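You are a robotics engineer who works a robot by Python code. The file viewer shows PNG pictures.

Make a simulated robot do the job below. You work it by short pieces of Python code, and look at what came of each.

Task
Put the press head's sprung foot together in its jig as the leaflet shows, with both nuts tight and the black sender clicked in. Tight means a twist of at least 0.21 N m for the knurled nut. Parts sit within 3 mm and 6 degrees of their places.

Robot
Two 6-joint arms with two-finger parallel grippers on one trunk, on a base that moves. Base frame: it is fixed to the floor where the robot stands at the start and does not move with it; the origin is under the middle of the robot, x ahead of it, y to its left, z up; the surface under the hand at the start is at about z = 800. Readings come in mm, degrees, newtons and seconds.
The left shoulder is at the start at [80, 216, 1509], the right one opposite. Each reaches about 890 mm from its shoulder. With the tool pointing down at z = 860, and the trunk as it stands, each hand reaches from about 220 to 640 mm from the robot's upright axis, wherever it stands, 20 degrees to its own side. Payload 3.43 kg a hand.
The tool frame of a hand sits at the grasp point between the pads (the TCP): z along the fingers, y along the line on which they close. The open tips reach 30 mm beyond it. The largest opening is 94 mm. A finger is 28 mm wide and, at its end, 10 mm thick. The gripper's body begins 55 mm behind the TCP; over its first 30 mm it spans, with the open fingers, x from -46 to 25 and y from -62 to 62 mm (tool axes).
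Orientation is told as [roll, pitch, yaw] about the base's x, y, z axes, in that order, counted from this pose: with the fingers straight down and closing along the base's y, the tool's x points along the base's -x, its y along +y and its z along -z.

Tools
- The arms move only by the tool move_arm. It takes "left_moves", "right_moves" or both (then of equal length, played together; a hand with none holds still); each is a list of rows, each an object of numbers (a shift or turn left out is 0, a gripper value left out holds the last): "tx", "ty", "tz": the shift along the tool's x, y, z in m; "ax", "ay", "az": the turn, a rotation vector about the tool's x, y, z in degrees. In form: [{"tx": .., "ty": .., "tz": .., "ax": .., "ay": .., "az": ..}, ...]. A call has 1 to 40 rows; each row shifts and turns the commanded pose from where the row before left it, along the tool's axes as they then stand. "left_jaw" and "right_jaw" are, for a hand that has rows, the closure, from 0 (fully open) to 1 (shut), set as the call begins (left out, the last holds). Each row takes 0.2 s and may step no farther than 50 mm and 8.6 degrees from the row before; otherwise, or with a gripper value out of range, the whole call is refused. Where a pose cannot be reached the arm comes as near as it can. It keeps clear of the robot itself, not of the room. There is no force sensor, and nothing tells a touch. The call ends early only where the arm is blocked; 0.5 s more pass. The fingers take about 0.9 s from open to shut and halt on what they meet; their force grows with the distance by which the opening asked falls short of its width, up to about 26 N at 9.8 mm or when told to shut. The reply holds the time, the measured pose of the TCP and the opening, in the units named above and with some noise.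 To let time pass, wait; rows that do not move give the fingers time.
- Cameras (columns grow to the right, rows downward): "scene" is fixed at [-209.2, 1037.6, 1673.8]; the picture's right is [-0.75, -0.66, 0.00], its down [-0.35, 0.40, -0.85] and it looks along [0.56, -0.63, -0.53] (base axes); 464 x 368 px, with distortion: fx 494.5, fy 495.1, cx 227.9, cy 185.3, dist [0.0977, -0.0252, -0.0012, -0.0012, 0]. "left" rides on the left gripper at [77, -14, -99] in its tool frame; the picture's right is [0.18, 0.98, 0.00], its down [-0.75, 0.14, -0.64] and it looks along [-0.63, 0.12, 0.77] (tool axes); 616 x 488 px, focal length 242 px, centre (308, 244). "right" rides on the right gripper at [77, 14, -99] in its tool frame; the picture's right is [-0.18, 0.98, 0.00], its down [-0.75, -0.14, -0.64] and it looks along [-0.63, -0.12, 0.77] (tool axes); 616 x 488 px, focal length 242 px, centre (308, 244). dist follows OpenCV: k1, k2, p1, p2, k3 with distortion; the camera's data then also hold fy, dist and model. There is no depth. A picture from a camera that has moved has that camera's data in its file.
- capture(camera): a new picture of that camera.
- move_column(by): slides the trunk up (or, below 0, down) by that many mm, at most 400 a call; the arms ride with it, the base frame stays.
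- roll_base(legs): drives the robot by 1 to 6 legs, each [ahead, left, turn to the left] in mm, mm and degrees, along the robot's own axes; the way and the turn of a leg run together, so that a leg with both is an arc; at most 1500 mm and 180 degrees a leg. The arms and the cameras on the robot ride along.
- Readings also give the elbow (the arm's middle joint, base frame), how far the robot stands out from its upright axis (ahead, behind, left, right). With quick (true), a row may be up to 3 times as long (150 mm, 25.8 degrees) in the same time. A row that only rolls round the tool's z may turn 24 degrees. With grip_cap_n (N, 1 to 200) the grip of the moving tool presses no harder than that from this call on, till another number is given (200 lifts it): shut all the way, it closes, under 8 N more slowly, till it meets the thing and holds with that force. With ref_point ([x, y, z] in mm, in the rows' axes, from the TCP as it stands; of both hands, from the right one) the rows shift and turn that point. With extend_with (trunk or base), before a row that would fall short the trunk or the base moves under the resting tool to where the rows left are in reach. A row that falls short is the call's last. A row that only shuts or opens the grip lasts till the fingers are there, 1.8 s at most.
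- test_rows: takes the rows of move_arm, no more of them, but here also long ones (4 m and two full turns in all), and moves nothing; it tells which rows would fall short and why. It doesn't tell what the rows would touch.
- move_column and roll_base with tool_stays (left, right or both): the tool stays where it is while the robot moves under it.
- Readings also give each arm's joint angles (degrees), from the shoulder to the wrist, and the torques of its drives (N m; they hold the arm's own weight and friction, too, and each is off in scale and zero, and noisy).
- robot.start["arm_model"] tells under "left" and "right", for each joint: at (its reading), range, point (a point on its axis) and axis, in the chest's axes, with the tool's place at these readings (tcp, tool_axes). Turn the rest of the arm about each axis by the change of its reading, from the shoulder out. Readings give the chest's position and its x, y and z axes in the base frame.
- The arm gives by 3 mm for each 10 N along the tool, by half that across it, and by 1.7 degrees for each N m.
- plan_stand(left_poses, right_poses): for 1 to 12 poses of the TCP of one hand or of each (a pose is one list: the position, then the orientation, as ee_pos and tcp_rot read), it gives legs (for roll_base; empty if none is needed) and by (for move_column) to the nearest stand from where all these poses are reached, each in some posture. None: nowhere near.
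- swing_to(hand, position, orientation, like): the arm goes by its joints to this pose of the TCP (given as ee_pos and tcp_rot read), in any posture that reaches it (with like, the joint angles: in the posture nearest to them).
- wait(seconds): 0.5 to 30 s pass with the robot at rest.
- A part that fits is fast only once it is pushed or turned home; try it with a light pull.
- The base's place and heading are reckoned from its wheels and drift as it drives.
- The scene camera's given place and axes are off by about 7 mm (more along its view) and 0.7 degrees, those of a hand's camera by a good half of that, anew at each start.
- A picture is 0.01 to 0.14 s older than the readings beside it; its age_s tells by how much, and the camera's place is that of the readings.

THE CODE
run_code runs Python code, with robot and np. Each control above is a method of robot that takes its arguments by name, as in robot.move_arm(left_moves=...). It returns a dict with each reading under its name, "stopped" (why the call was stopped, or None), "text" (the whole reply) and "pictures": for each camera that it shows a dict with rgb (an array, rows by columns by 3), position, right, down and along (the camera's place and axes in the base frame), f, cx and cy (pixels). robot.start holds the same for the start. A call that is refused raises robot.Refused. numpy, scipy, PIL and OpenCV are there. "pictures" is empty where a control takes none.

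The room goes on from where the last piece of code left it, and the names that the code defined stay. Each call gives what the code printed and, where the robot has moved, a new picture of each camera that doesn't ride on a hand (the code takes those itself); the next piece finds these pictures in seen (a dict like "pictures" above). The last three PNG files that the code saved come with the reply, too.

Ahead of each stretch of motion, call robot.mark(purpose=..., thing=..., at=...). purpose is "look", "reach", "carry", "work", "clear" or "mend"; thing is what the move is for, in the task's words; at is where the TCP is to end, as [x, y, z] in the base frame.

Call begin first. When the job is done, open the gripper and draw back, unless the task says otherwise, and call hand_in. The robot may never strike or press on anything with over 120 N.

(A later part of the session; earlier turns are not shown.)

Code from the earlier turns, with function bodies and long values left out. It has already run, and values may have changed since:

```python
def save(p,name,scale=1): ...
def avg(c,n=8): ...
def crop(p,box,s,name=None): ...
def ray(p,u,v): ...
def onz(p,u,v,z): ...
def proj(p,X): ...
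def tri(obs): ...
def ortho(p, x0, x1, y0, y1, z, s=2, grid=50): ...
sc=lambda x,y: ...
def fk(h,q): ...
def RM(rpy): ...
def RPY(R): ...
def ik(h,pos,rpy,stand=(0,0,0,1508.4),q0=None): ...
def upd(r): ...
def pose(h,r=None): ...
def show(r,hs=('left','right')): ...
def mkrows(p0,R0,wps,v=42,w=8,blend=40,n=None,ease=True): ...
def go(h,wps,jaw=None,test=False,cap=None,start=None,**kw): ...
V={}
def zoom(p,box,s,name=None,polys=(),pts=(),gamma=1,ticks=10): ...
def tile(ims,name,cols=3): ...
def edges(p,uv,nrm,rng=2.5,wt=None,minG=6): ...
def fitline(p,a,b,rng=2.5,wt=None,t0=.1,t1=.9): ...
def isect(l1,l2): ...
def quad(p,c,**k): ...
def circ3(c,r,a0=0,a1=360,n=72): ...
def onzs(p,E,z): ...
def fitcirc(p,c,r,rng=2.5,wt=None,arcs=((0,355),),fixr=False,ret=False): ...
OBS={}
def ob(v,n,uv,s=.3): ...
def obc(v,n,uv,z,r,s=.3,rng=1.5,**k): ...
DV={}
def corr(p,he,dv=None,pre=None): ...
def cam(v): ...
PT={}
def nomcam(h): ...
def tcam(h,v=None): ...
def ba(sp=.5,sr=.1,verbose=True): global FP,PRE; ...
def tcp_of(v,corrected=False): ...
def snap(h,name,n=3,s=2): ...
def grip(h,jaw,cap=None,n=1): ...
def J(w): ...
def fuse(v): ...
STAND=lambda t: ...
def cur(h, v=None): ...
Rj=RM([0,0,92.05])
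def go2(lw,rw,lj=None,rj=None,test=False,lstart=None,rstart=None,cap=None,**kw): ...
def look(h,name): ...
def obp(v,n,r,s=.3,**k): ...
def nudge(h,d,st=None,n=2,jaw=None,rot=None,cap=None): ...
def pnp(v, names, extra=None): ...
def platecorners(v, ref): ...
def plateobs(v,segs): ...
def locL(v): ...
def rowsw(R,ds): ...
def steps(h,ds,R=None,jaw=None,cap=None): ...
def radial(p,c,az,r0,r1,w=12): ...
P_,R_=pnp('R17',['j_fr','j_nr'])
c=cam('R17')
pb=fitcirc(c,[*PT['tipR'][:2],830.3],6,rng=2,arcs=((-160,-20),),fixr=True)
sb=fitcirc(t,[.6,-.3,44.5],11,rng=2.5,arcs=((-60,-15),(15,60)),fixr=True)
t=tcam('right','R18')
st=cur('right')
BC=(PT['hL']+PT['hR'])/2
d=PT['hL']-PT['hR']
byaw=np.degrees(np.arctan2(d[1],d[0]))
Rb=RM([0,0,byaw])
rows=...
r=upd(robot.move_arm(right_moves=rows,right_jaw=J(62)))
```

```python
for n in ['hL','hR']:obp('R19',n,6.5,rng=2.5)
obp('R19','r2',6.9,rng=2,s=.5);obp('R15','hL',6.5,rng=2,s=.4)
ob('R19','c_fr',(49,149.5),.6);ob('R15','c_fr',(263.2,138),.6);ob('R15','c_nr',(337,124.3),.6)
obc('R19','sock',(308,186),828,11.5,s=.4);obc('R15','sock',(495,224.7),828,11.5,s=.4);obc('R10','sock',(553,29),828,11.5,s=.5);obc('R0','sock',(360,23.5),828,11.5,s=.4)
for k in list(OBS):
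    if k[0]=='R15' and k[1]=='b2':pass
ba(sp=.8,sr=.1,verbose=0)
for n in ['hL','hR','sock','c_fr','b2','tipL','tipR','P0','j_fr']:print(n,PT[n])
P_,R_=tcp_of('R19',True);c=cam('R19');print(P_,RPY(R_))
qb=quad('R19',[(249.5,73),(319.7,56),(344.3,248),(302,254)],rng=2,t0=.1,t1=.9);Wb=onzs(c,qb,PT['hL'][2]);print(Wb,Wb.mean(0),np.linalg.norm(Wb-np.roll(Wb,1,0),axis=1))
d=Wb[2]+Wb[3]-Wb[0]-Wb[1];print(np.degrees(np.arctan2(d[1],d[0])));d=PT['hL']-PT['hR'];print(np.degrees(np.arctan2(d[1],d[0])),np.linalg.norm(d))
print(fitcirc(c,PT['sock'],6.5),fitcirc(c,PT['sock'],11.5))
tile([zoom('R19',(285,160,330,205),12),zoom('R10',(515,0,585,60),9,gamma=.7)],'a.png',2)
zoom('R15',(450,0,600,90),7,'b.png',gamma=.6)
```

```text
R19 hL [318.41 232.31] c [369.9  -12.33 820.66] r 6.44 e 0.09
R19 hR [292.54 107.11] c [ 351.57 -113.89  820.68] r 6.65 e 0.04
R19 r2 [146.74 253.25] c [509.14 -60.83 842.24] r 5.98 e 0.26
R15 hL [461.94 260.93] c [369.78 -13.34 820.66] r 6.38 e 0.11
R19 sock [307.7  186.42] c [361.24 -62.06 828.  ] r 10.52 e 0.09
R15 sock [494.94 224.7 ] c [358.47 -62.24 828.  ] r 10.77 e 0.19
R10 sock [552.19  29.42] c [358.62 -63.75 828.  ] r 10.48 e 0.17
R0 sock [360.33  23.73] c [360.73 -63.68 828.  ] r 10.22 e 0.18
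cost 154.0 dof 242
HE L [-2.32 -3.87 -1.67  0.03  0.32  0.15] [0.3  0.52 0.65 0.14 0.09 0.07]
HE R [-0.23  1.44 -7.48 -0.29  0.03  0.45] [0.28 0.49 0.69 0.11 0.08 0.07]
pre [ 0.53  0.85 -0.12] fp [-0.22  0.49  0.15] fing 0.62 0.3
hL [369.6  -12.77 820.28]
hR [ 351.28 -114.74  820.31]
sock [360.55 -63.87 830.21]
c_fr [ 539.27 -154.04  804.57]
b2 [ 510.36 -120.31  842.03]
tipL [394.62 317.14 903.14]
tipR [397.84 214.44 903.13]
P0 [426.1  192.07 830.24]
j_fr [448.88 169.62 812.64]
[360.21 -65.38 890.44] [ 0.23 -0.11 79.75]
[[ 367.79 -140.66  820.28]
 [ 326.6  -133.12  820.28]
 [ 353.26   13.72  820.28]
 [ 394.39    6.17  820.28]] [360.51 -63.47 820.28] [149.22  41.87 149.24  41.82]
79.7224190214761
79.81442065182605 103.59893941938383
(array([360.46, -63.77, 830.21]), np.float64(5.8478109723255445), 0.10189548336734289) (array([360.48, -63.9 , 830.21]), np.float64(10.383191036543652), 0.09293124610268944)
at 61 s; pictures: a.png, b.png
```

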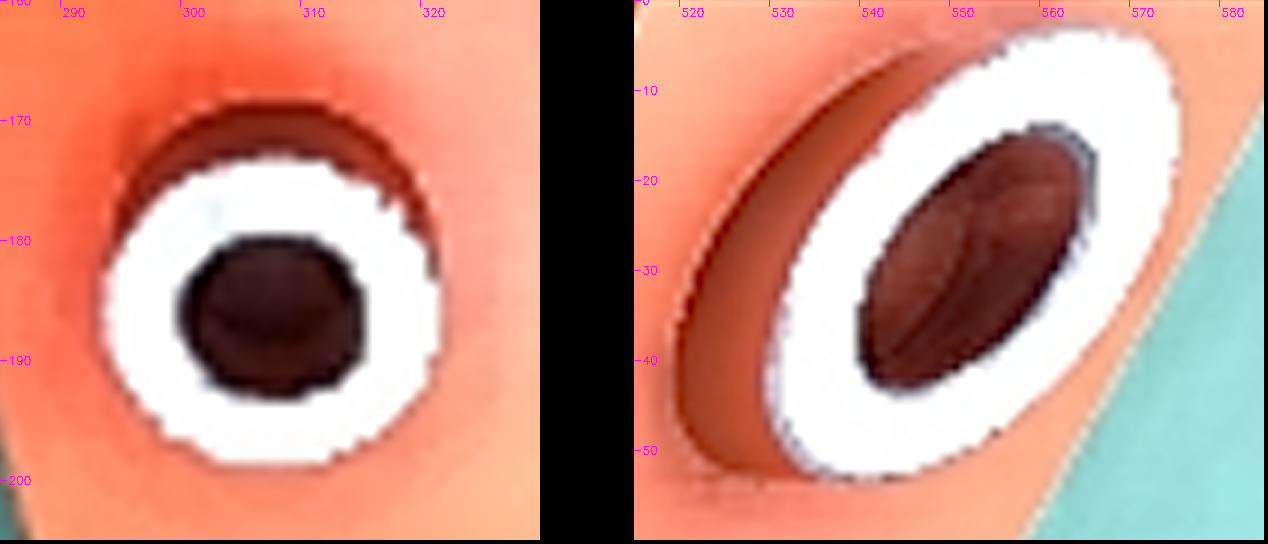

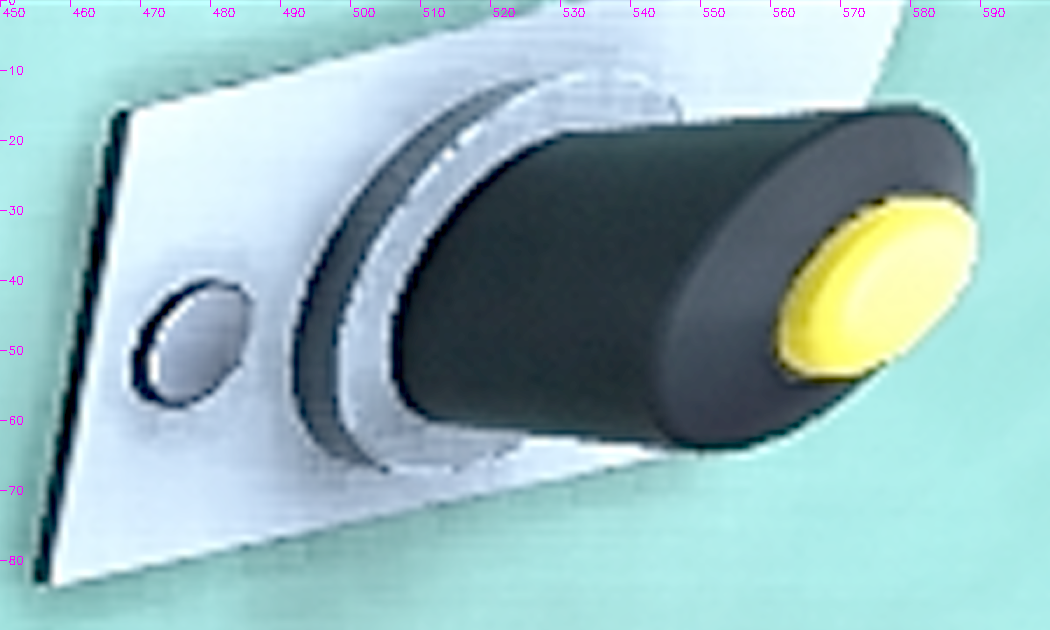

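```python
Rb=RM([0,0,79.8]);tg=np.array([360.45,-64.1,835.5])
robot.mark(purpose='reach',thing='orange bar',at=tg.tolist())
go('right',[(tg+[0,0,25],Rb),(tg,Rb)],start=(P_,RM([.12,-.05,79.75])),v=20)
grip('right',1.0)
look('right','R20');t=tcam('right','R20')
def barinhand(v,z):
    t=tcam('right',v);p=V[v]
    h1=fitcirc(t,[51.8,0,z],6.6,rng=4);so=fitcirc(t,[0,0,z-10],5.9,rng=3);so2=fitcirc(t,[0,0,z-10],10.4,rng=2)
    u=proj(t,[[74.6,-21,z],[74.6,21,z],[25,-21,z],[25,21,z],[-50,-21,z],[-50,21,z]])
    e=fitline(p,u[0],u[1],rng=3);l=fitline(p,u[0],u[2],rng=3);r_=fitline(p,u[1],u[3],rng=3)
    E=onzs(t,[isect(e,l),isect(e,r_),l[1],r_[1]],z)
    print(z,'hole',h1,'\n sock',so,so2,'\n edges',E[:,:2].round(2).tolist());return h1[0],so[0],E
for z in(14,15,16):barinhand('R20',z)
zoom('R20',(190,40,420,290),4,'a.png')
```

```text
t 62.5 stopped None base [55.2, 48.9, 14.7] chest [57.5, 50.6, 1479.4]
  right [361.1, -62.6, 836.0] [0.2, -0.1, 79.7] w 61.5 q [-8.9, -24.8, 0.0, 104.5, 0.2, -79.8, -56.4] tq [-0.44, 1.1, -0.09, 7.31, -0.09, 0.07, 0.08]
t 63.7 stopped None base [55.2, 48.9, 14.7] chest [57.5, 50.6, 1479.4]
  right [361.1, -62.3, 835.6] [0.0, 0.3, 79.8] w 41.4 q [-9.4, -24.8, 0.0, 104.4, -0.2, -79.7, -55.8] tq [-0.15, 0.73, -0.03, 7.17, -0.27, 0.22, 0.13]
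R20 campose [361.3  -62.13 835.96] [-0.25  0.15 79.77]
14 hole (array([53.41, -0.02, 14.  ]), np.float64(6.579542265189388), 0.04632920096519477) 
 sock (array([2.58, 0.08, 4.  ]), np.float64(5.755070668528705), 0.08674628362919501) (array([ 2.58, -0.03,  4.  ]), np.float64(10.241166881132369), 0.1587421074129498) 
 edges [[74.34, -20.56], [74.28, 20.61], [25.06, -20.65], [25.02, 20.77]]
15 hole (array([53.18, -0.14, 15.  ]), np.float64(6.6344584159494095), 0.04671182940180563) 
 sock (array([ 1.87, -0.06,  5.  ]), np.float64(5.806906956686144), 0.08783406047505338) (array([ 1.87, -0.15,  5.  ]), np.float64(10.342650306512635), 0.1522820287813662) 
 edges [[75.67, -20.85], [75.64, 20.65], [25.01, -20.95], [25.01, 20.82]]
16 hole (array([52.95, -0.27, 16.  ]), np.float64(6.689374107678769), 0.0470924908263477) 
 sock (array([ 1.15, -0.2 ,  6.  ]), np.float64(5.858859888094485), 0.08794641503802225) (array([ 1.16, -0.27,  6.  ]), np.float64(10.436601700396384), 0.17342163047574122) 
 edges [[75.63, -21.15], [75.6, 20.7], [24.96, -21.25], [25.01, 20.87]]
at 64 s; pictures: scene, a.png
```

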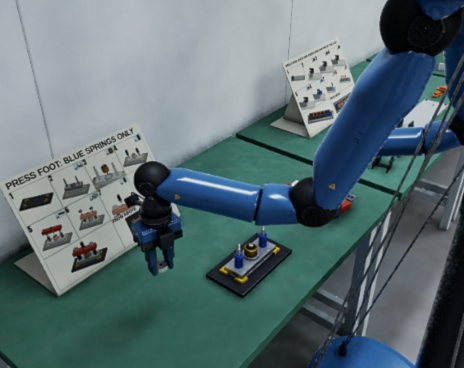

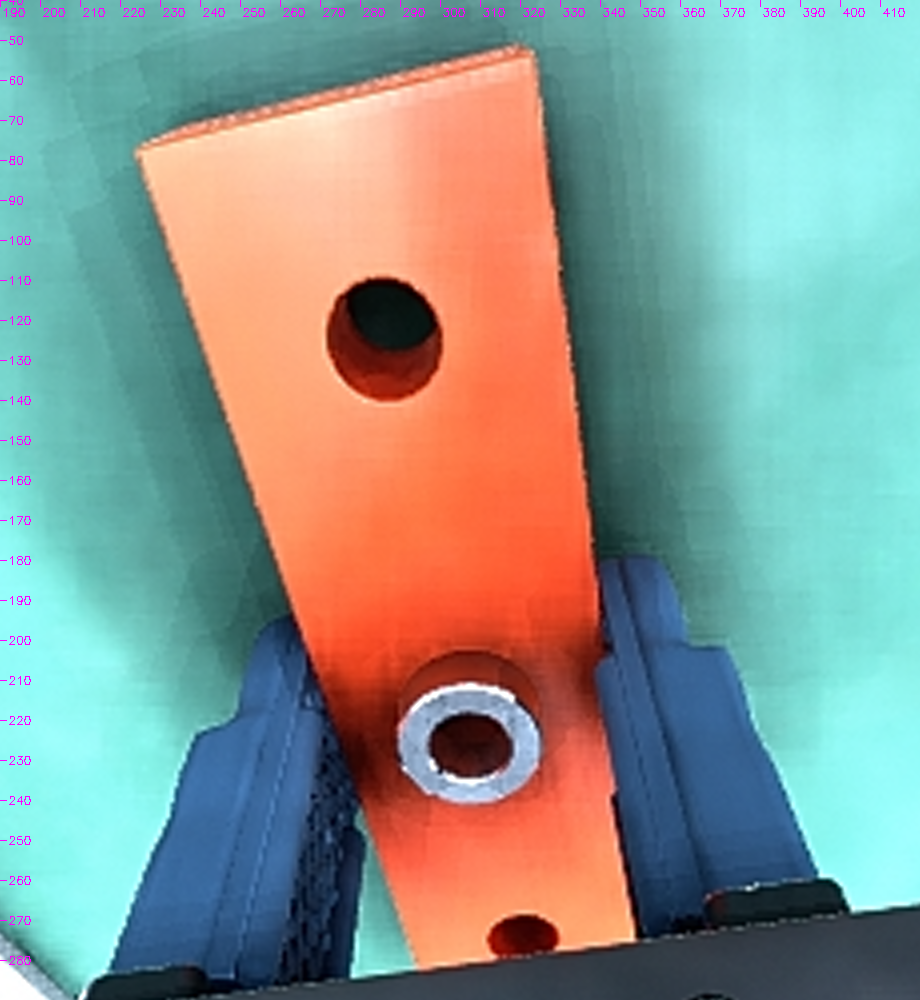

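```python
Rj=RM([0,0,91.95]);barT=np.array([1.4,-.17,35.5]);PM=(PT['tipL']+PT['tipR'])/2
tg=np.r_[PM[:2],909.5]-Rj@barT;print(tg)
sr=cur('right')
robot.mark(purpose='carry',thing='orange bar',at=tg.tolist())
go('right',[(sr[0]+[0,0,110],Rb),([tg[0]-2,tg[1]-20,975],Rj),(tg+[0,0,15],Rj),(tg,Rj)],start=(sr[0],RM([.03,.03,79.77])),v=36,blend=40)
look('right','R21');save(V['R21'],'a.png',2)
for n in ['j_fr','j_nr']:obp('R21',n,4.2,rng=3,s=.35)
P_,R_=pnp('R21',['j_fr','j_nr']);c=cam('R21');t=tcam('right','R21');print(P_,RPY(R_))
h1,so,E=barinhand('R21',15.5)
zoom('R21',(250,85,330,165),10,'b.png',polys=[proj(c,circ3(PT['tipR'],3)),proj(t,circ3(h1+[0,0,20],6.6))])
```

```text
[396.01 267.18 945.  ]
t 67.0 stopped None base [55.2, 48.9, 14.7] chest [57.8, 50.1, 1478.4]
  right [393.3, 266.7, 940.3] [0.1, 0.0, 92.3] w 41.4 q [-48.6, 15.6, 0.0, 82.2, 0.1, -97.8, -29.0] tq [0.0, 15.56, -0.24, 9.1, -0.01, -0.05, 0.05]
R21 campose [393.42 267.14 941.2 ] [ 0.19 -0.03 92.17]
R21 j_fr [211.12  30.87] c [448.7  170.23 812.64] r 4.10 e 0.15
R21 j_nr [347.48  -1.52] c [350.25 168.34 812.59] r 2.95 e 0.12
pnp [-0.07 -1.06  0.24 -0.08  0.01  0.25] [[0.1, 0.9], [-0.1, -1.2]]
[392.93 265.77 940.88] [ 0.16  0.06 92.48]
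15.5 hole (array([53.04, -0.21, 15.5 ]), np.float64(6.636103617238378), 0.05462436234843526) 
 sock (array([ 1.47, -0.12,  5.5 ]), np.float64(5.812459722305073), 0.11333664763791873) (array([ 1.49, -0.18,  5.5 ]), np.float64(10.439677047421373), 0.1204796129163146) 
 edges [[75.5, -20.98], [75.56, 20.89], [24.97, -21.16], [25.04, 20.47]]
at 67 s; pictures: scene, a.png, b.png
```

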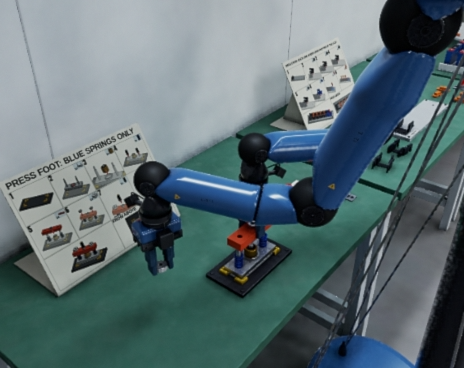

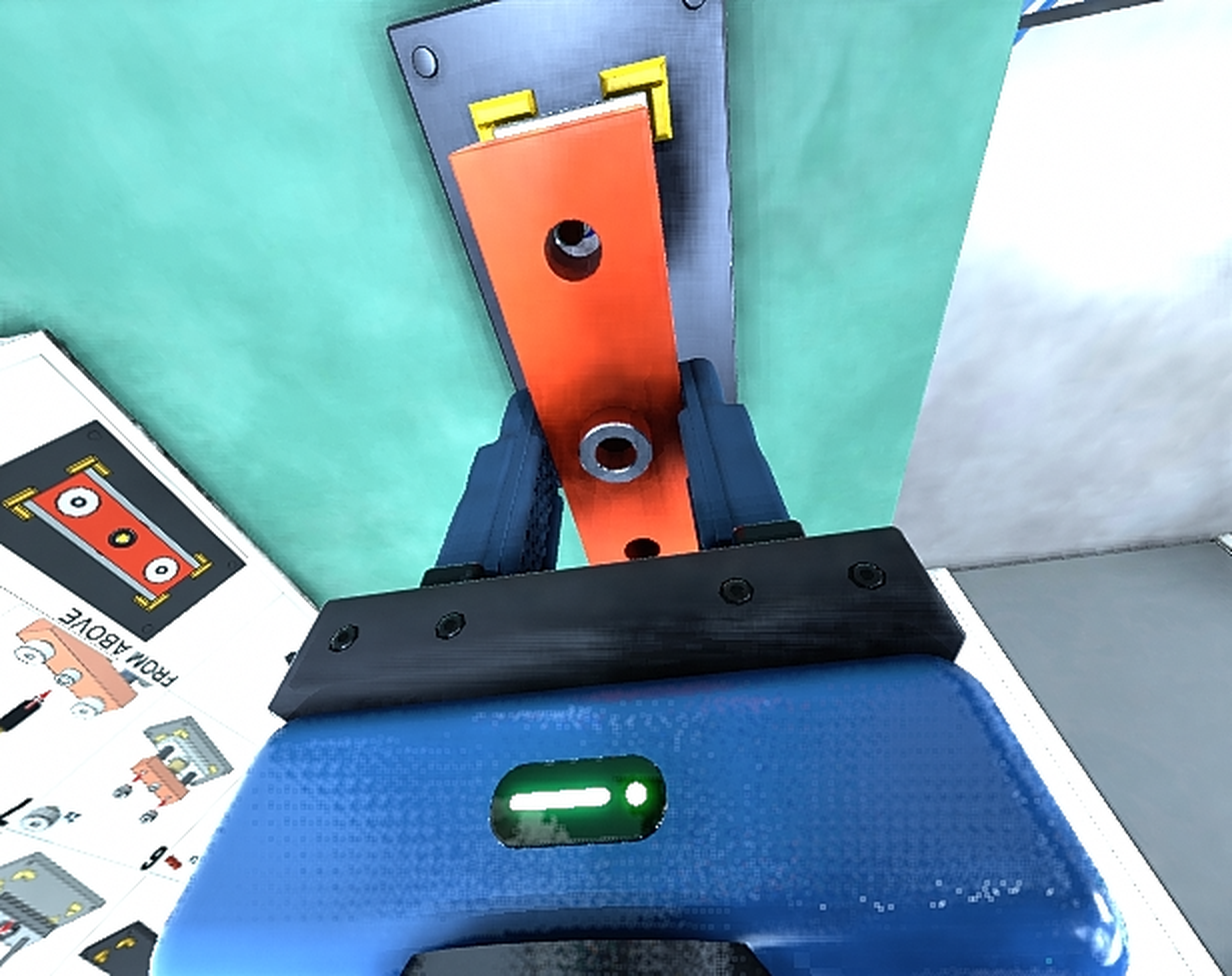

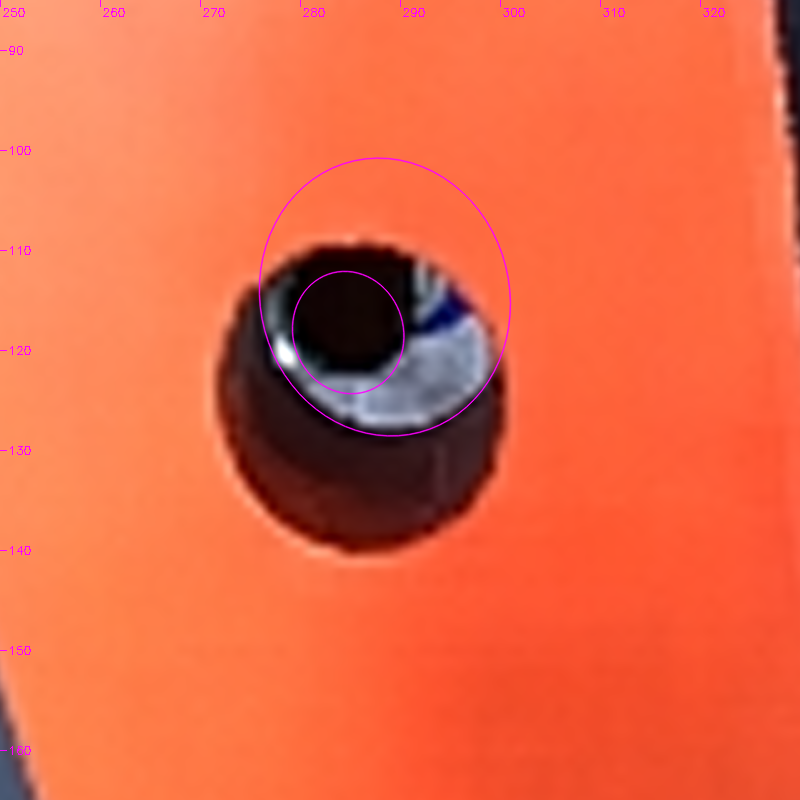

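```python
del OBS[('R21','j_nr')]
ob('R21','k_fr',(234.2,51.8),.6);ob('R21','k_nr',(333.2,27.7),.6)
zoom('R21',(185,0,375,90),6,'a.png',pts=[OBS[('R21',k)][0] for k in('k_fr','k_nr')])
DV['R21']=np.zeros(6)
P_,R_=pnp('R21',['j_fr','k_fr','k_nr']);c=cam('R21');print(P_,RPY(R_))
for ed in [((195,18),(255,190)),((362,5),(368,190))]:
    l=onzs(c,fitline(c,*ed,rng=2.5),811.5);d=l[1]-l[0];print(l[:,:2].tolist(),np.degrees(np.arctan2(d[1],d[0])))
tp=fitcirc(c,onz(c,285.2,116.3,903.1),3,rng=1.5,arcs=((-30,150),),fixr=True);print('tip',tp,PT['tipR'])
for z in(35.5,37.5):print(z,fitcirc(t,[53.04,-.2,z],6.6,rng=2,arcs=((110,230),),fixr=True))
print('holes',P_+R_@[53.05,-.2,36],P_+R_@[53.05-103.6,-.1,36],PT['tipL'])
```

```text
pnp [ 0.36 -0.47 -0.28 -0.03 -0.02 -0.01] [[0.2, -0.1], [-0.4, 0.0], [-0.6, -0.0]]
[393.77 266.39 940.42] [ 0.13  0.02 92.23]
[[457.37050095902055, 161.31455105962172], [454.71616366108015, 297.54895212528635]] 91.1161871284627
[[341.7157730734593, 172.26220388321576], [335.42375064443246, 316.11081535620497]] 92.5045544624802
tip (array([398.65, 214.2 , 903.1 ]), 3, 0.19006002910659814) [397.84 214.44 903.13]
35.5 (array([53.44, -0.13, 35.5 ]), 6.6, 0.051137434504705315)
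37.5 (array([52.95, -0.35, 37.5 ]), 6.6, 0.047369060866846446)
holes [395.95 213.38 904.44] [391.83 316.89 904.41] [394.62 317.14 903.14]
at 67 s; pictures: a.png
```

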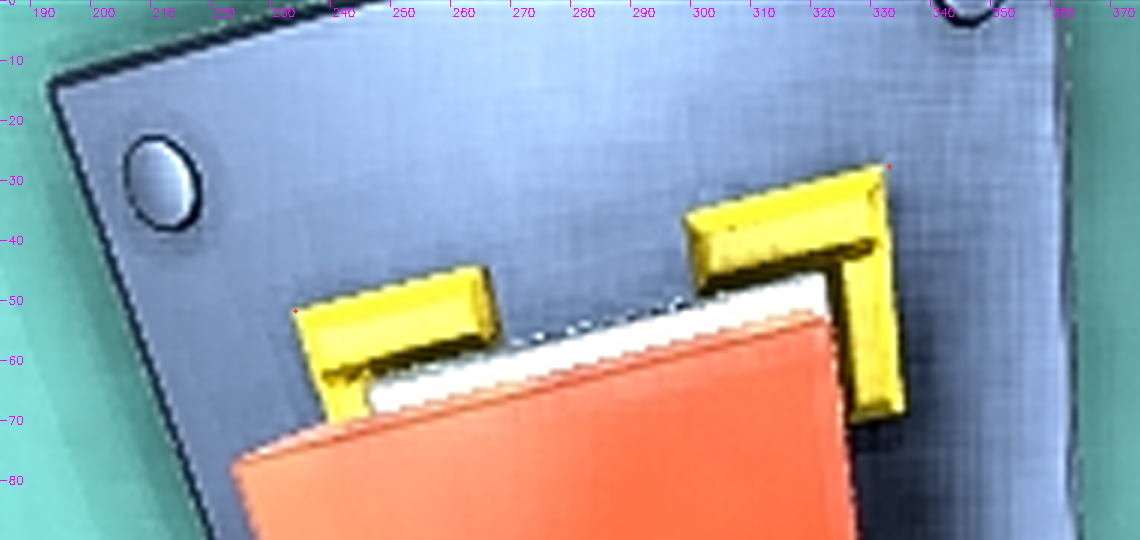

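```python
robot.mark(purpose='carry',thing='orange bar',at=[396.3,266.9,905])
rows=rowsw(Rj,[[2.1,.5,0],[0,0,-4],[0,0,-6],[0,0,-4]]);rows[0]['az']=.3
r=upd(robot.move_arm(right_moves=rows));show(r,('right',))
look('right','R22');obp('R22','j_fr',4.2,rng=3,s=.35);P_,R_=pnp('R22',['j_fr']);c=cam('R22');t=tcam('right','R22');print(P_,RPY(R_))
h1=fitcirc(t,[53,0,15.5],6.6,rng=3);print(h1)
tp=fitcirc(c,PT['tipR'],3,rng=3,arcs=((-30,150),),fixr=True);print('tip',tp,(tp[0]-P_)@R_)
print('holes',P_+R_@[53.05,-.2,36],P_+R_@[53.05-103.6,-.1,36],PT['tipL'])
zoom('R22',(250,85,330,165),10,'b.png',polys=[proj(c,circ3(tp[0],3))],gamma=.6)
```

```text
t 68.0 stopped None base [55.2, 48.9, 14.7] chest [58.7, 52.0, 1479.1]
  right [397.0, 267.7, 928.0] [0.1, 0.0, 91.7] w 41.4 q [-48.3, 15.9, 0.0, 79.5, 0.1, -95.5, -28.8] tq [-0.27, 15.36, -0.24, 9.04, 0.0, 0.11, 0.09]
R22 campose [396.34 266.34 928.42] [ 0.13 -0.04 91.65]
R22 j_fr [208.33  29.88] c [449.23 169.85 812.64] r 4.07 e 0.20
pnp [-0.23 -0.18 -0.05 -0.01  0.02 -0.01] [[0.0, -0.0]]
[396.41 266.82 928.13] [ 0.13 -0.01 91.67]
(array([53.05, -0.2 , 15.5 ]), np.float64(6.628571650460822), 0.06096251766733385)
tip (array([397.58, 213.83, 903.13]), 3, 0.09546419970683151) [53.    0.32 25.  ]
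holes [398.07 213.8  892.13] [394.96 317.35 892.14] [394.62 317.14 903.14]
at 68 s; pictures: scene, b.png
```

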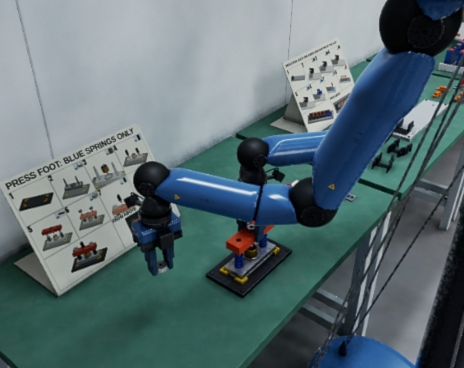

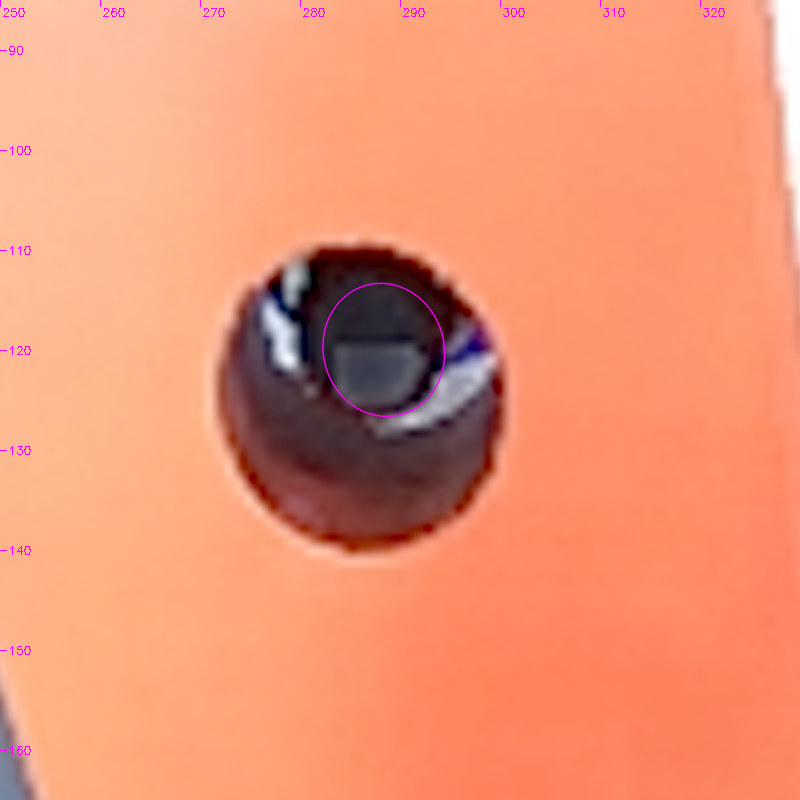

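```python
steps('right',[[-.3,0,-4],[0,0,-5],[0,0,-5],[0,0,-5],[0,0,-3],[0,0,-1.5]],R=Rj)
look('right','R23');obp('R23','j_fr',4.2,rng=3,s=.35);P_,R_=pnp('R23',['j_fr']);c=cam('R23');t=tcam('right','R23');print(P_,RPY(R_))
h1,so,E=barinhand('R23',15.5)
zoom('R23',(190,20,420,290),4,'a.png')
crop(avg('scene',4),(195,205,305,305),8,'b.png')
```

```text
t 69.6 stopped None base [55.3, 48.9, 14.7] chest [58.8, 51.5, 1479.1]
  right [395.5, 267.3, 906.6] [0.0, 0.0, 91.8] w 41.4 q [-48.5, 16.2, 0.0, 75.2, 0.0, -91.4, -28.7] tq [-0.08, 15.9, 0.0, 8.39, 0.28, 0.03, 0.08]
R23 campose [396.28 266.09 906.97] [ 0.03 -0.06 91.67]
R23 j_fr [196.47  27.54] c [449.2  168.94 812.64] r 4.10 e 0.15
pnp [-0.21  0.51 -0.11  0.03  0.02  0.01] [[0.0, 0.0]]
[395.64 267.27 906.72] [ 0.03 -0.06 91.75]
15.5 hole (array([51.63, -0.41, 15.5 ]), np.float64(5.6728876007664955), 0.18278954073865705) 
 sock (array([ 1.45, -0.12,  5.5 ]), np.float64(5.830039988093696), 0.12043918925083608) (array([ 1.49, -0.16,  5.5 ]), np.float64(10.469030469217214), 0.09491855865788157) 
 edges [[75.49, -20.99], [75.62, 20.75], [24.97, -21.16], [24.99, 21.08]]
at 70 s; pictures: scene, a.png, b.png
```

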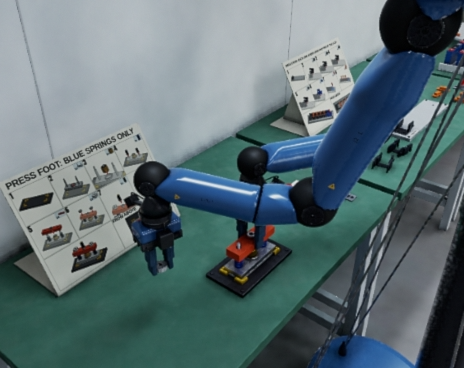

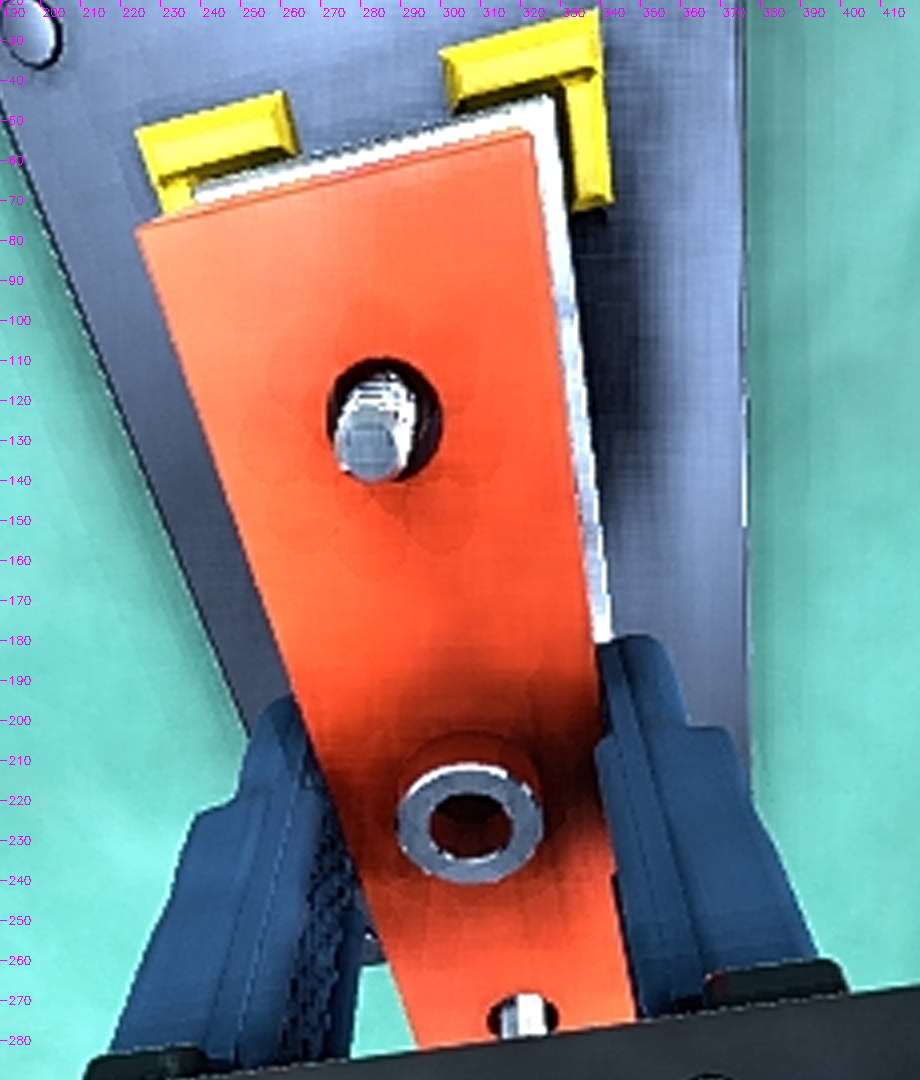

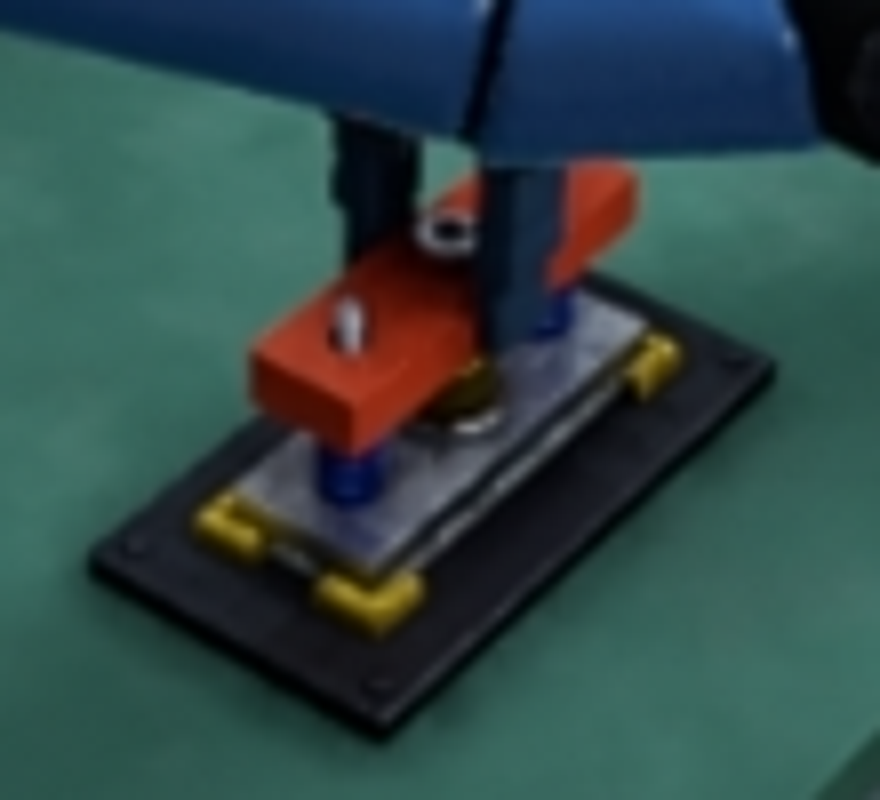

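```python
NR=PT['nutR'].copy();NR[2]=PT['nutL'][2];print(NR)
sr=cur('right');sl=cur('left')
Rr=RM([0,0,110]);Rn=RM([0,0,165])
rr_=rowsw(Rj,[[0,0,-1.2],[0,0,0]])+mkrows(sr[0]-[0,0,1.2],Rj,[(sr[0]+[0,0,75],Rj),([NR[0]-5,NR[1]+35,950],Rr),([NR[0],NR[1],915],Rr),([NR[0],NR[1],885],Rr)],v=44,blend=30)
nutTL=np.array([-.3,-.1,36]);tg=np.r_[PT['tipL'][:2],913]-Rn@nutTL;print(tg)
lr=mkrows(sl[0],Rn,[([tg[0]+5,tg[1]+15,980],Rn),(tg+[0,0,15],Rn),(tg,Rn)],v=32,blend=25)
lr=[{}]*(len(rr_)-len(lr))+lr
print(len(rr_),sum(1 for x in lr if not x),robot.test_rows(left_moves=lr,right_moves=rr_)['text'])
robot.mark(purpose='carry',thing='left knurled nut',at=tg.tolist())
r=upd(robot.move_arm(left_moves=lr,right_moves=rr_,right_jaw=J(58)));show(r)
look('left','L12');save(V['L12'],'a.png',2);look('right','R24');save(V['R24'],'b.png',2)
```

```text
[ 448.42 -234.81  814.82]
[394.89 316.97 949.  ]
18 9 every row is in reach
t 73.7 stopped None base [55.2, 48.9, 14.7] chest [58.2, 51.8, 1479.2]
  left [394.9, 321.7, 946.8] [-0.1, 0.0, 164.9] w 28.8 q [-7.2, -6.1, 0.0, 109.6, -0.1, -103.5, 157.5] tq [-0.47, 3.81, 0.26, 6.03, -0.14, -0.04, 0.13]
  right [448.3, -232.6, 887.0] [0.1, 0.0, 109.8] w 57.6 q [34.8, -12.4, 0.0, 104.5, 0.0, -92.1, -130.1] tq [-0.49, 5.12, -0.65, 7.85, -0.19, 0.15, 0.11]
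L12 campose [392.66 320.73 950.6 ] [ -0.15  -0.25 164.96]
R24 campose [ 449.32 -233.01  886.5 ] [  0.07  -0.09 109.84]
at 74 s; pictures: scene, a.png, b.png
```

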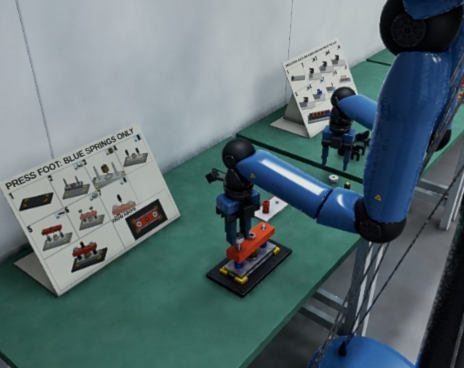

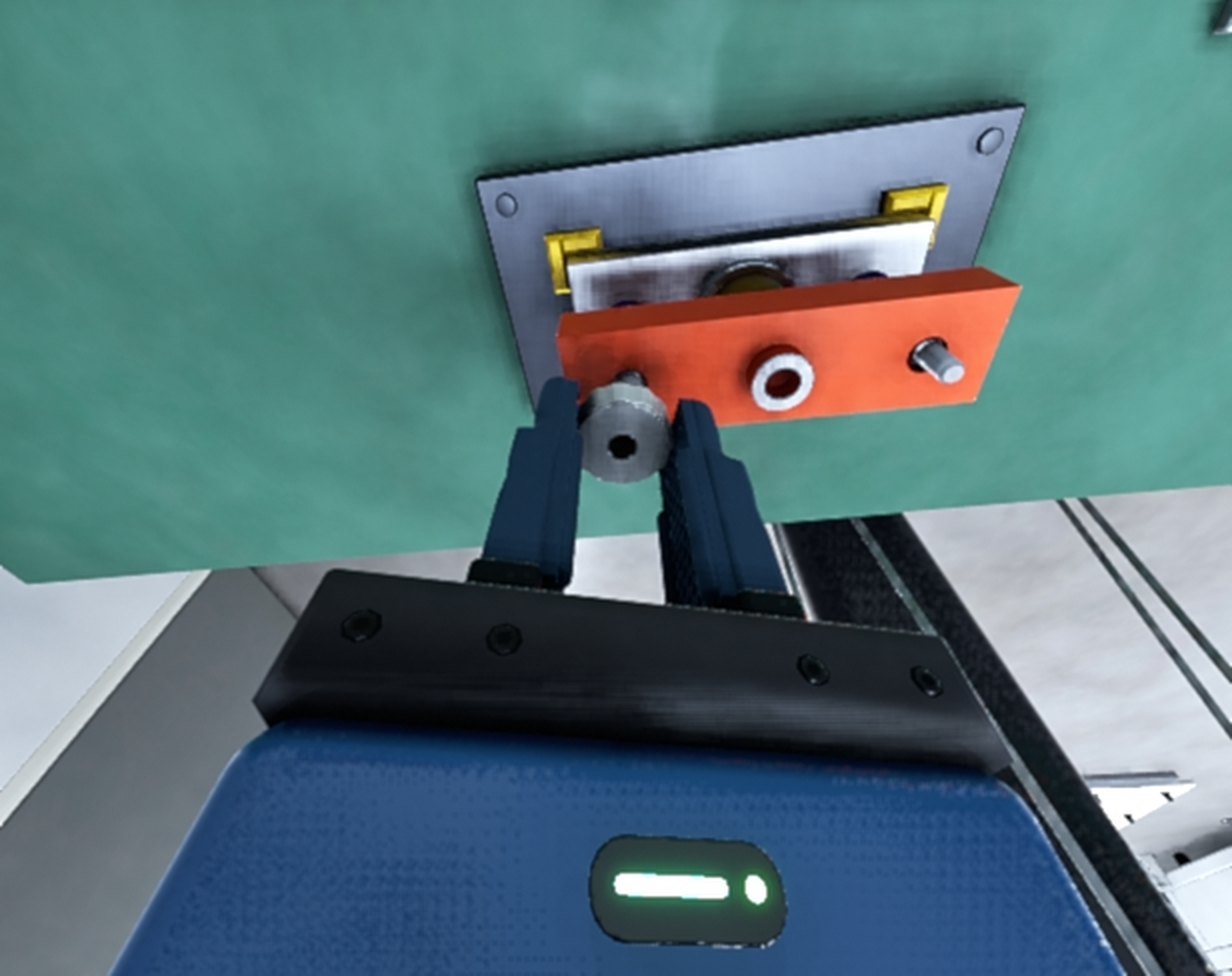

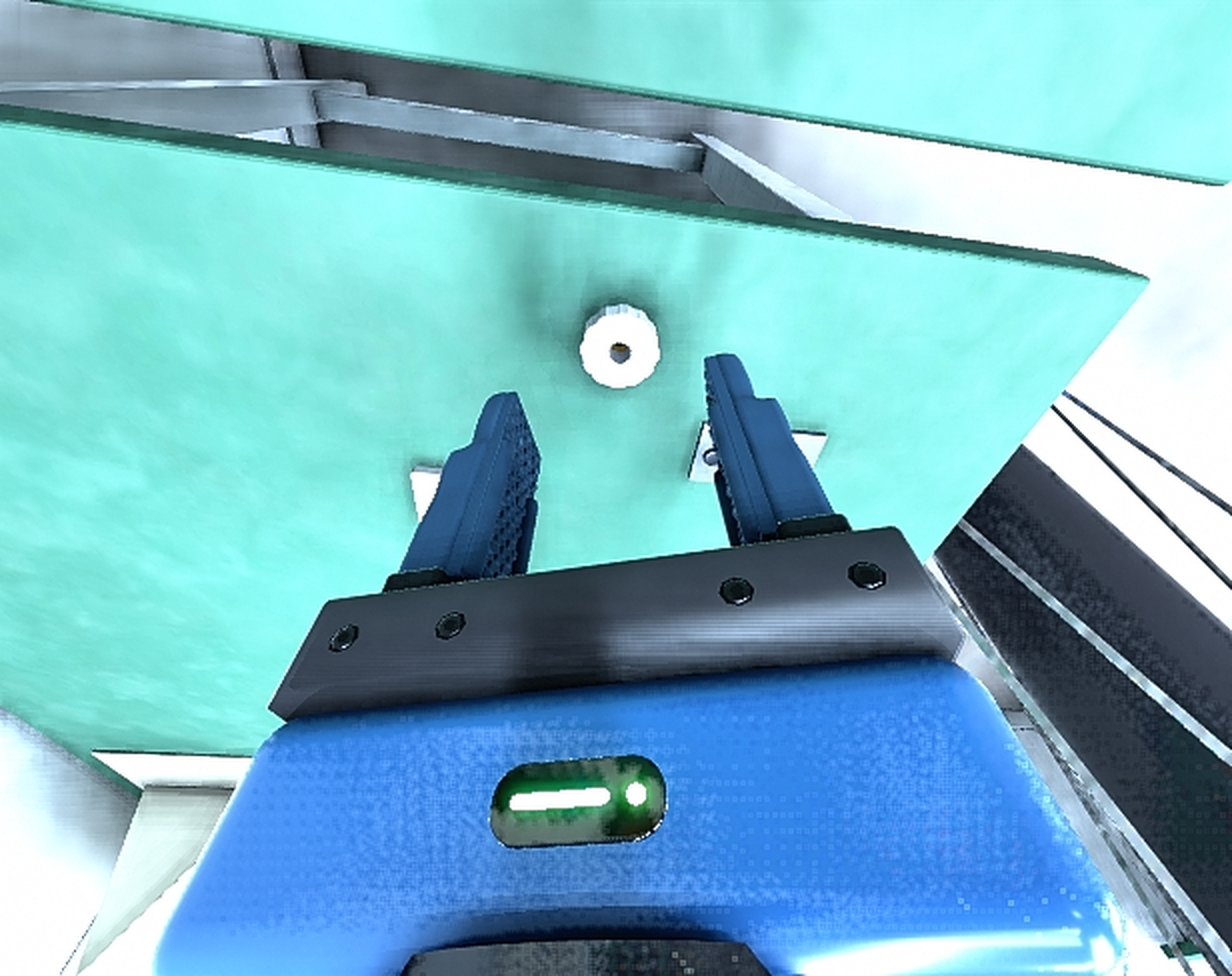

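```python
for n in ['j_fr','j_fl']:obp('L12',n,4.2,rng=3,s=.35)
obp('L12','tipR',3,rng=3)
ns=plateobs('L12',{('P3','P0'):(.05,.3),('P2','P3'):(.65,.95),('P1','P0'):(.65,.95)})
p=V['L12'];c=cam('L12');u=proj(c,[PT['P3'],PT['P0']]);lA=fitline(p,u[0],u[1],rng=2.5,t0=.05,t1=.95)
ob('L12','P3',isect(lA,fitline(p,(283.5,132.5),(287,156),rng=2)),.4);ob('L12','P0',isect(lA,fitline(p,(467,111),(461.5,135),rng=2)),.5)
obp('R24','nutR',4.3,rng=3)
for k in [('R21','k_fr'),('R21','k_nr'),('R21','j_fr'),('R22','j_fr'),('R23','j_fr'),('R13','P2'),('R13','P3'),('R13','j_nl')]:OBS.pop(k,None)
ba(sp=.9,sr=.1,verbose=0)
for n in ['tipL','tipR','P0','P3','j_fr','j_fl','nutL','nutR']:print(n,PT[n])
c=cam('L12');t=tcam('left','L12');P_,R_=tcp_of('L12',True);print(P_,RPY(R_),DV['L12'],[ (proj(c,PT[n])[0]-OBS[('L12',n)][0]).round(2) for n in['j_fr','j_fl','tipR','P0','P3']])
for z in (20,21,22):print(z,fitcirc(t,[0,0,z],4.4,rng=3),fitcirc(t,[0,0,z],15.2,rng=2,arcs=((-50,50),(130,230))))
print('sock',[fitcirc(c,[396,265.8,z],10.4,rng=3) for z in(899,901)])
zoom('L12',(270,150,490,250),6,'a.png',gamma=.7,polys=[proj(c,circ3(PT['tipL'],3)),proj(c,circ3(PT['tipR'],3)),proj(c,circ3([*PT['tipL'][:2],891],6.6)),proj(c,circ3([*PT['tipR'][:2],891],6.6))])
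```

```text
L12 j_fr [495.64  70.61] c [447.3  169.59 812.64] r 4.25 e 0.15
L12 j_fl [252.06 102.78] c [440.44 366.25 812.49] r 4.11 e 0.16
L12 tipR [476.42 186.77] c [396.17 213.23 903.13] r 3.09 e 0.07
R24 nutR [309.57 176.09] c [ 447.4  -234.42  814.78] r 4.14 e 0.11
cost 148.7 dof 248
HE L [-2.34 -3.53 -1.6   0.15  0.33  0.17] [0.29 0.5  0.66 0.13 0.09 0.07]
HE R [-0.29  1.33 -7.47 -0.32  0.05  0.46] [0.28 0.48 0.69 0.11 0.08 0.07]
pre [ 0.54  0.91 -0.13] fp [-0.23  0.48  0.15] fing 0.6 0.28
tipL [394.39 317.06 903.74]
tipR [397.76 213.89 903.8 ]
P0 [426.11 192.07 830.23]
P3 [421.37 340.98 830.42]
j_fr [448.73 169.62 812.89]
j_fl [441.83 364.98 812.73]
nutL [505.79 425.02 815.06]
nutR [ 448.19 -234.6   815.02]
[394.57 320.77 947.73] [ -0.08  -0.04 164.92] [ 0.66 -0.35 -0.87 -0.06 -0.08 -0.01] [array([-0.1 , -0.34]), array([ 0.43, -0.09]), array([-0.16,  0.07]), array([0.47, 0.5 ]), array([-0.23, -0.09])]
20 (array([ 0.41,  0.06, 20.  ]), np.float64(4.259512544439109), 0.09021188662425583) (array([ 1.23, -0.07, 20.  ]), np.float64(14.62347776561341), 0.17485517642922233)
21 (array([-0.27,  0.2 , 21.  ]), np.float64(4.295890086834031), 0.09107247933866125) (array([ 0.69,  0.21, 21.  ]), np.float64(14.854707808593211), 0.15400984525736305)
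22 (array([-0.95,  0.35, 22.  ]), np.float64(4.332271361453878), 0.09193411132500406) (array([ 0.02,  0.37, 22.  ]), np.float64(14.983207639379879), 0.15499084043261213)
sock [(array([396.23, 266.42, 899.  ]), np.float64(10.280693877688698), 0.17184045827631955), (array([397.33, 267.1 , 901.  ]), np.float64(10.140488365358195), 0.16961942293644228)]
at 74 s; pictures: a.png
```

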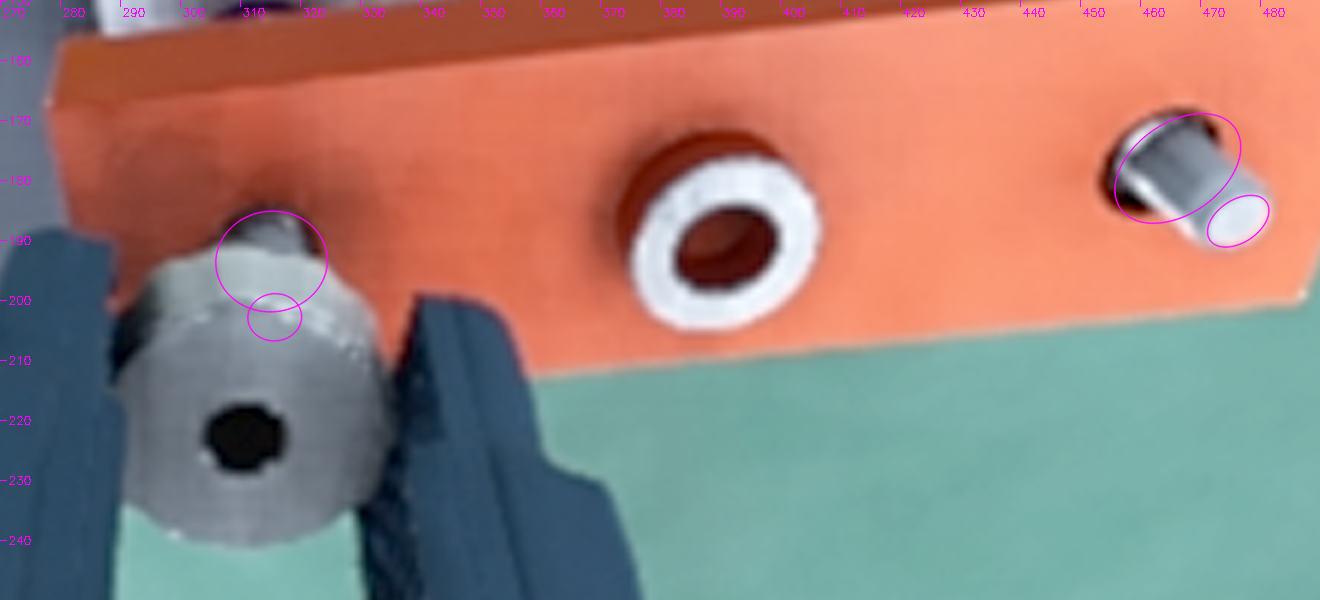

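```python
robot.mark(purpose='carry',thing='left knurled nut',at=[394.3,317.2,939])
steps('left',[[-.1,-1.7,-1.5],[-.1,-1.5,-2]],R=Rn)
def locL2(v):
    for n in ['j_fr','j_fl']:obp(v,n,4.2,rng=3,s=.35)
    obp(v,'tipR',3,rng=3)
    return pnp(v,['j_fr','j_fl','tipR'])
look('left','L13');P_,R_=locL2('L13');nutTL=np.array([.1,.15,36]);print(P_,RPY(R_),P_+R_@nutTL,PT['tipL'])
c=cam('L13');zoom('L13',(270,160,360,250),9,'a.png',gamma=.6,polys=[proj(c,circ3(PT['tipL'],3)),proj(c,circ3([*PT['tipL'][:2],888.5],6.6))])
```

```text
t 74.4 stopped None base [55.2, 48.9, 14.7] chest [58.2, 51.5, 1479.2]
  left [395.4, 315.0, 944.1] [-0.1, -0.1, 164.9] w 28.8 q [-8.1, -6.1, 0.0, 109.1, -0.1, -103.0, 158.4] tq [-0.49, 4.17, 0.38, 5.8, -0.03, 0.0, 0.12]
L13 campose [393.8  314.63 945.18] [ -0.06  -0.14 165.04]
L13 j_fr [491.01  71.89] c [448.31 168.87 812.89] r 4.32 e 0.10
L13 j_fl [244.98 104.17] c [441.53 364.93 812.73] r 4.11 e 0.16
L13 tipR [470.2  190.32] c [397.4  213.17 903.8 ] r 3.08 e 0.06
pnp [ 0.02  0.31 -0.47  0.   -0.05  0.  ] [[-0.1, -0.2], [0.2, -0.0], [-0.1, 0.1]]
[394.7  315.13 944.1 ] [ -0.1   -0.08 164.97] [394.72 315.03 908.1 ] [394.39 317.06 903.74]
at 74 s; pictures: scene, a.png
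```

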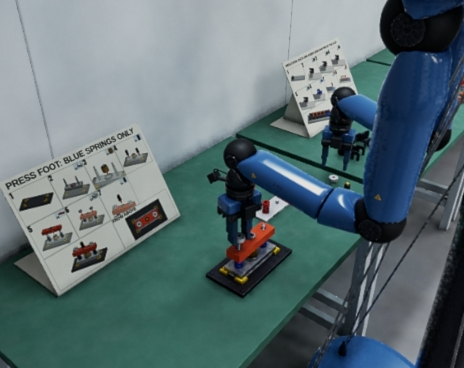

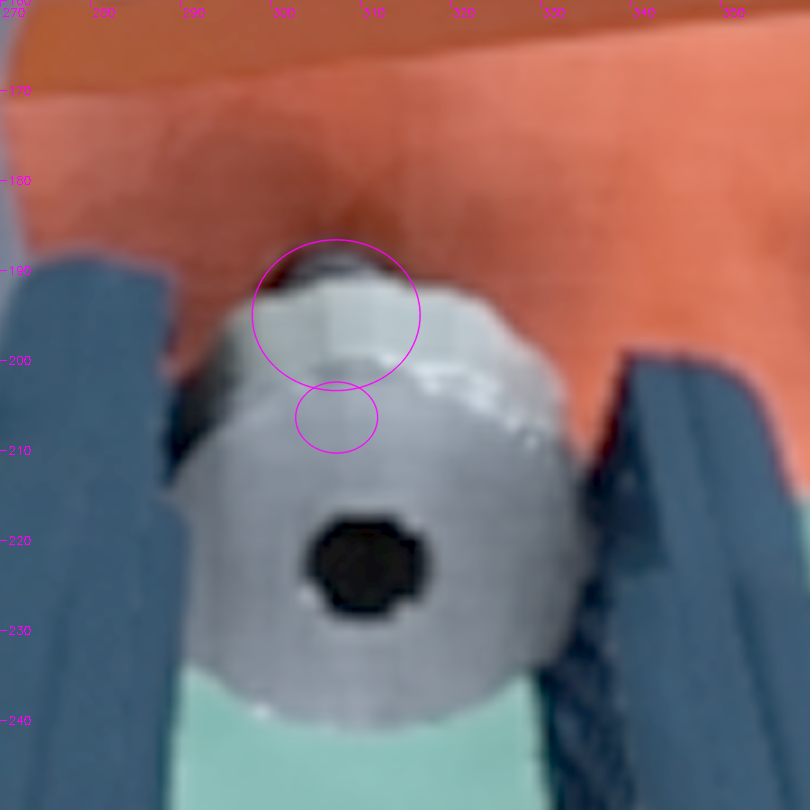

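```python
r=upd(robot.wait(seconds=.5));show(r,('left',))
look('left','L14');P_,R_=locL2('L14');print(P_,RPY(R_),P_+R_@nutTL,PT['tipL'])
```

```text
t 74.9 stopped None base [55.2, 48.9, 14.7] chest [58.2, 51.5, 1479.2]
  left [395.7, 315.1, 944.3] [-0.1, -0.1, 164.9] w 28.8 q [-8.1, -6.1, 0.0, 109.1, -0.1, -103.0, 158.4] tq [-0.45, 4.38, 0.24, 5.98, -0.09, -0.04, 0.1]
L14 campose [394.09 314.71 945.4 ] [ -0.06  -0.08 165.03]
L14 j_fr [490.66  72.4 ] c [448.3  168.91 812.89] r 4.20 e 0.13
L14 j_fl [245.12 104.64] c [441.51 365.02 812.73] r 4.08 e 0.18
L14 tipR [469.8  190.56] c [397.42 213.28 903.8 ] r 3.06 e 0.06
pnp [ 0.03  0.22 -0.45  0.01 -0.04 -0.  ] [[-0.1, -0.2], [0.2, -0.1], [-0.1, 0.1]]
[395.   315.14 944.34] [ -0.1   -0.05 164.96] [395.04 315.04 908.34] [394.39 317.06 903.74]
at 75 s; pictures: scene
```

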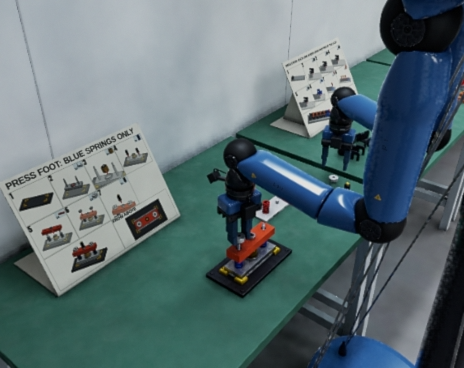

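```python
steps('left',[[-.6,1.9,-1],[0,0,-1.3]],R=Rn)
look('left','L15');P_,R_=locL2('L15');print(P_,RPY(R_),P_+R_@nutTL,PT['tipL'])
```

```text
t 75.6 stopped None base [55.2, 48.9, 14.7] chest [58.2, 51.5, 1479.1]
  left [394.6, 316.9, 942.0] [-0.1, -0.1, 164.9] w 28.8 q [-7.8, -6.2, 0.0, 108.7, -0.1, -102.6, 158.1] tq [-0.79, 4.07, 0.09, 6.2, -0.1, 0.08, 0.13]
L15 campose [392.97 317.84 943.02] [ -0.11  -0.11 165.01]
L15 j_fr [495.04  71.64] c [447.69 169.75 812.89] r 4.29 e 0.15
L15 j_fl [246.43 104.36] c [440.87 365.87 812.73] r 4.11 e 0.09
L15 tipR [474.77 191.61] c [396.68 214.08 903.8 ] r 3.14 e 0.06
pnp [ 0.62 -0.49 -0.52 -0.02 -0.05  0.02] [[-0.1, -0.1], [0.2, -0.1], [0.0, 0.0]]
[394.5  316.82 941.92] [ -0.1   -0.05 164.98] [394.54 316.71 905.92] [394.39 317.06 903.74]
at 76 s; pictures: scene
```

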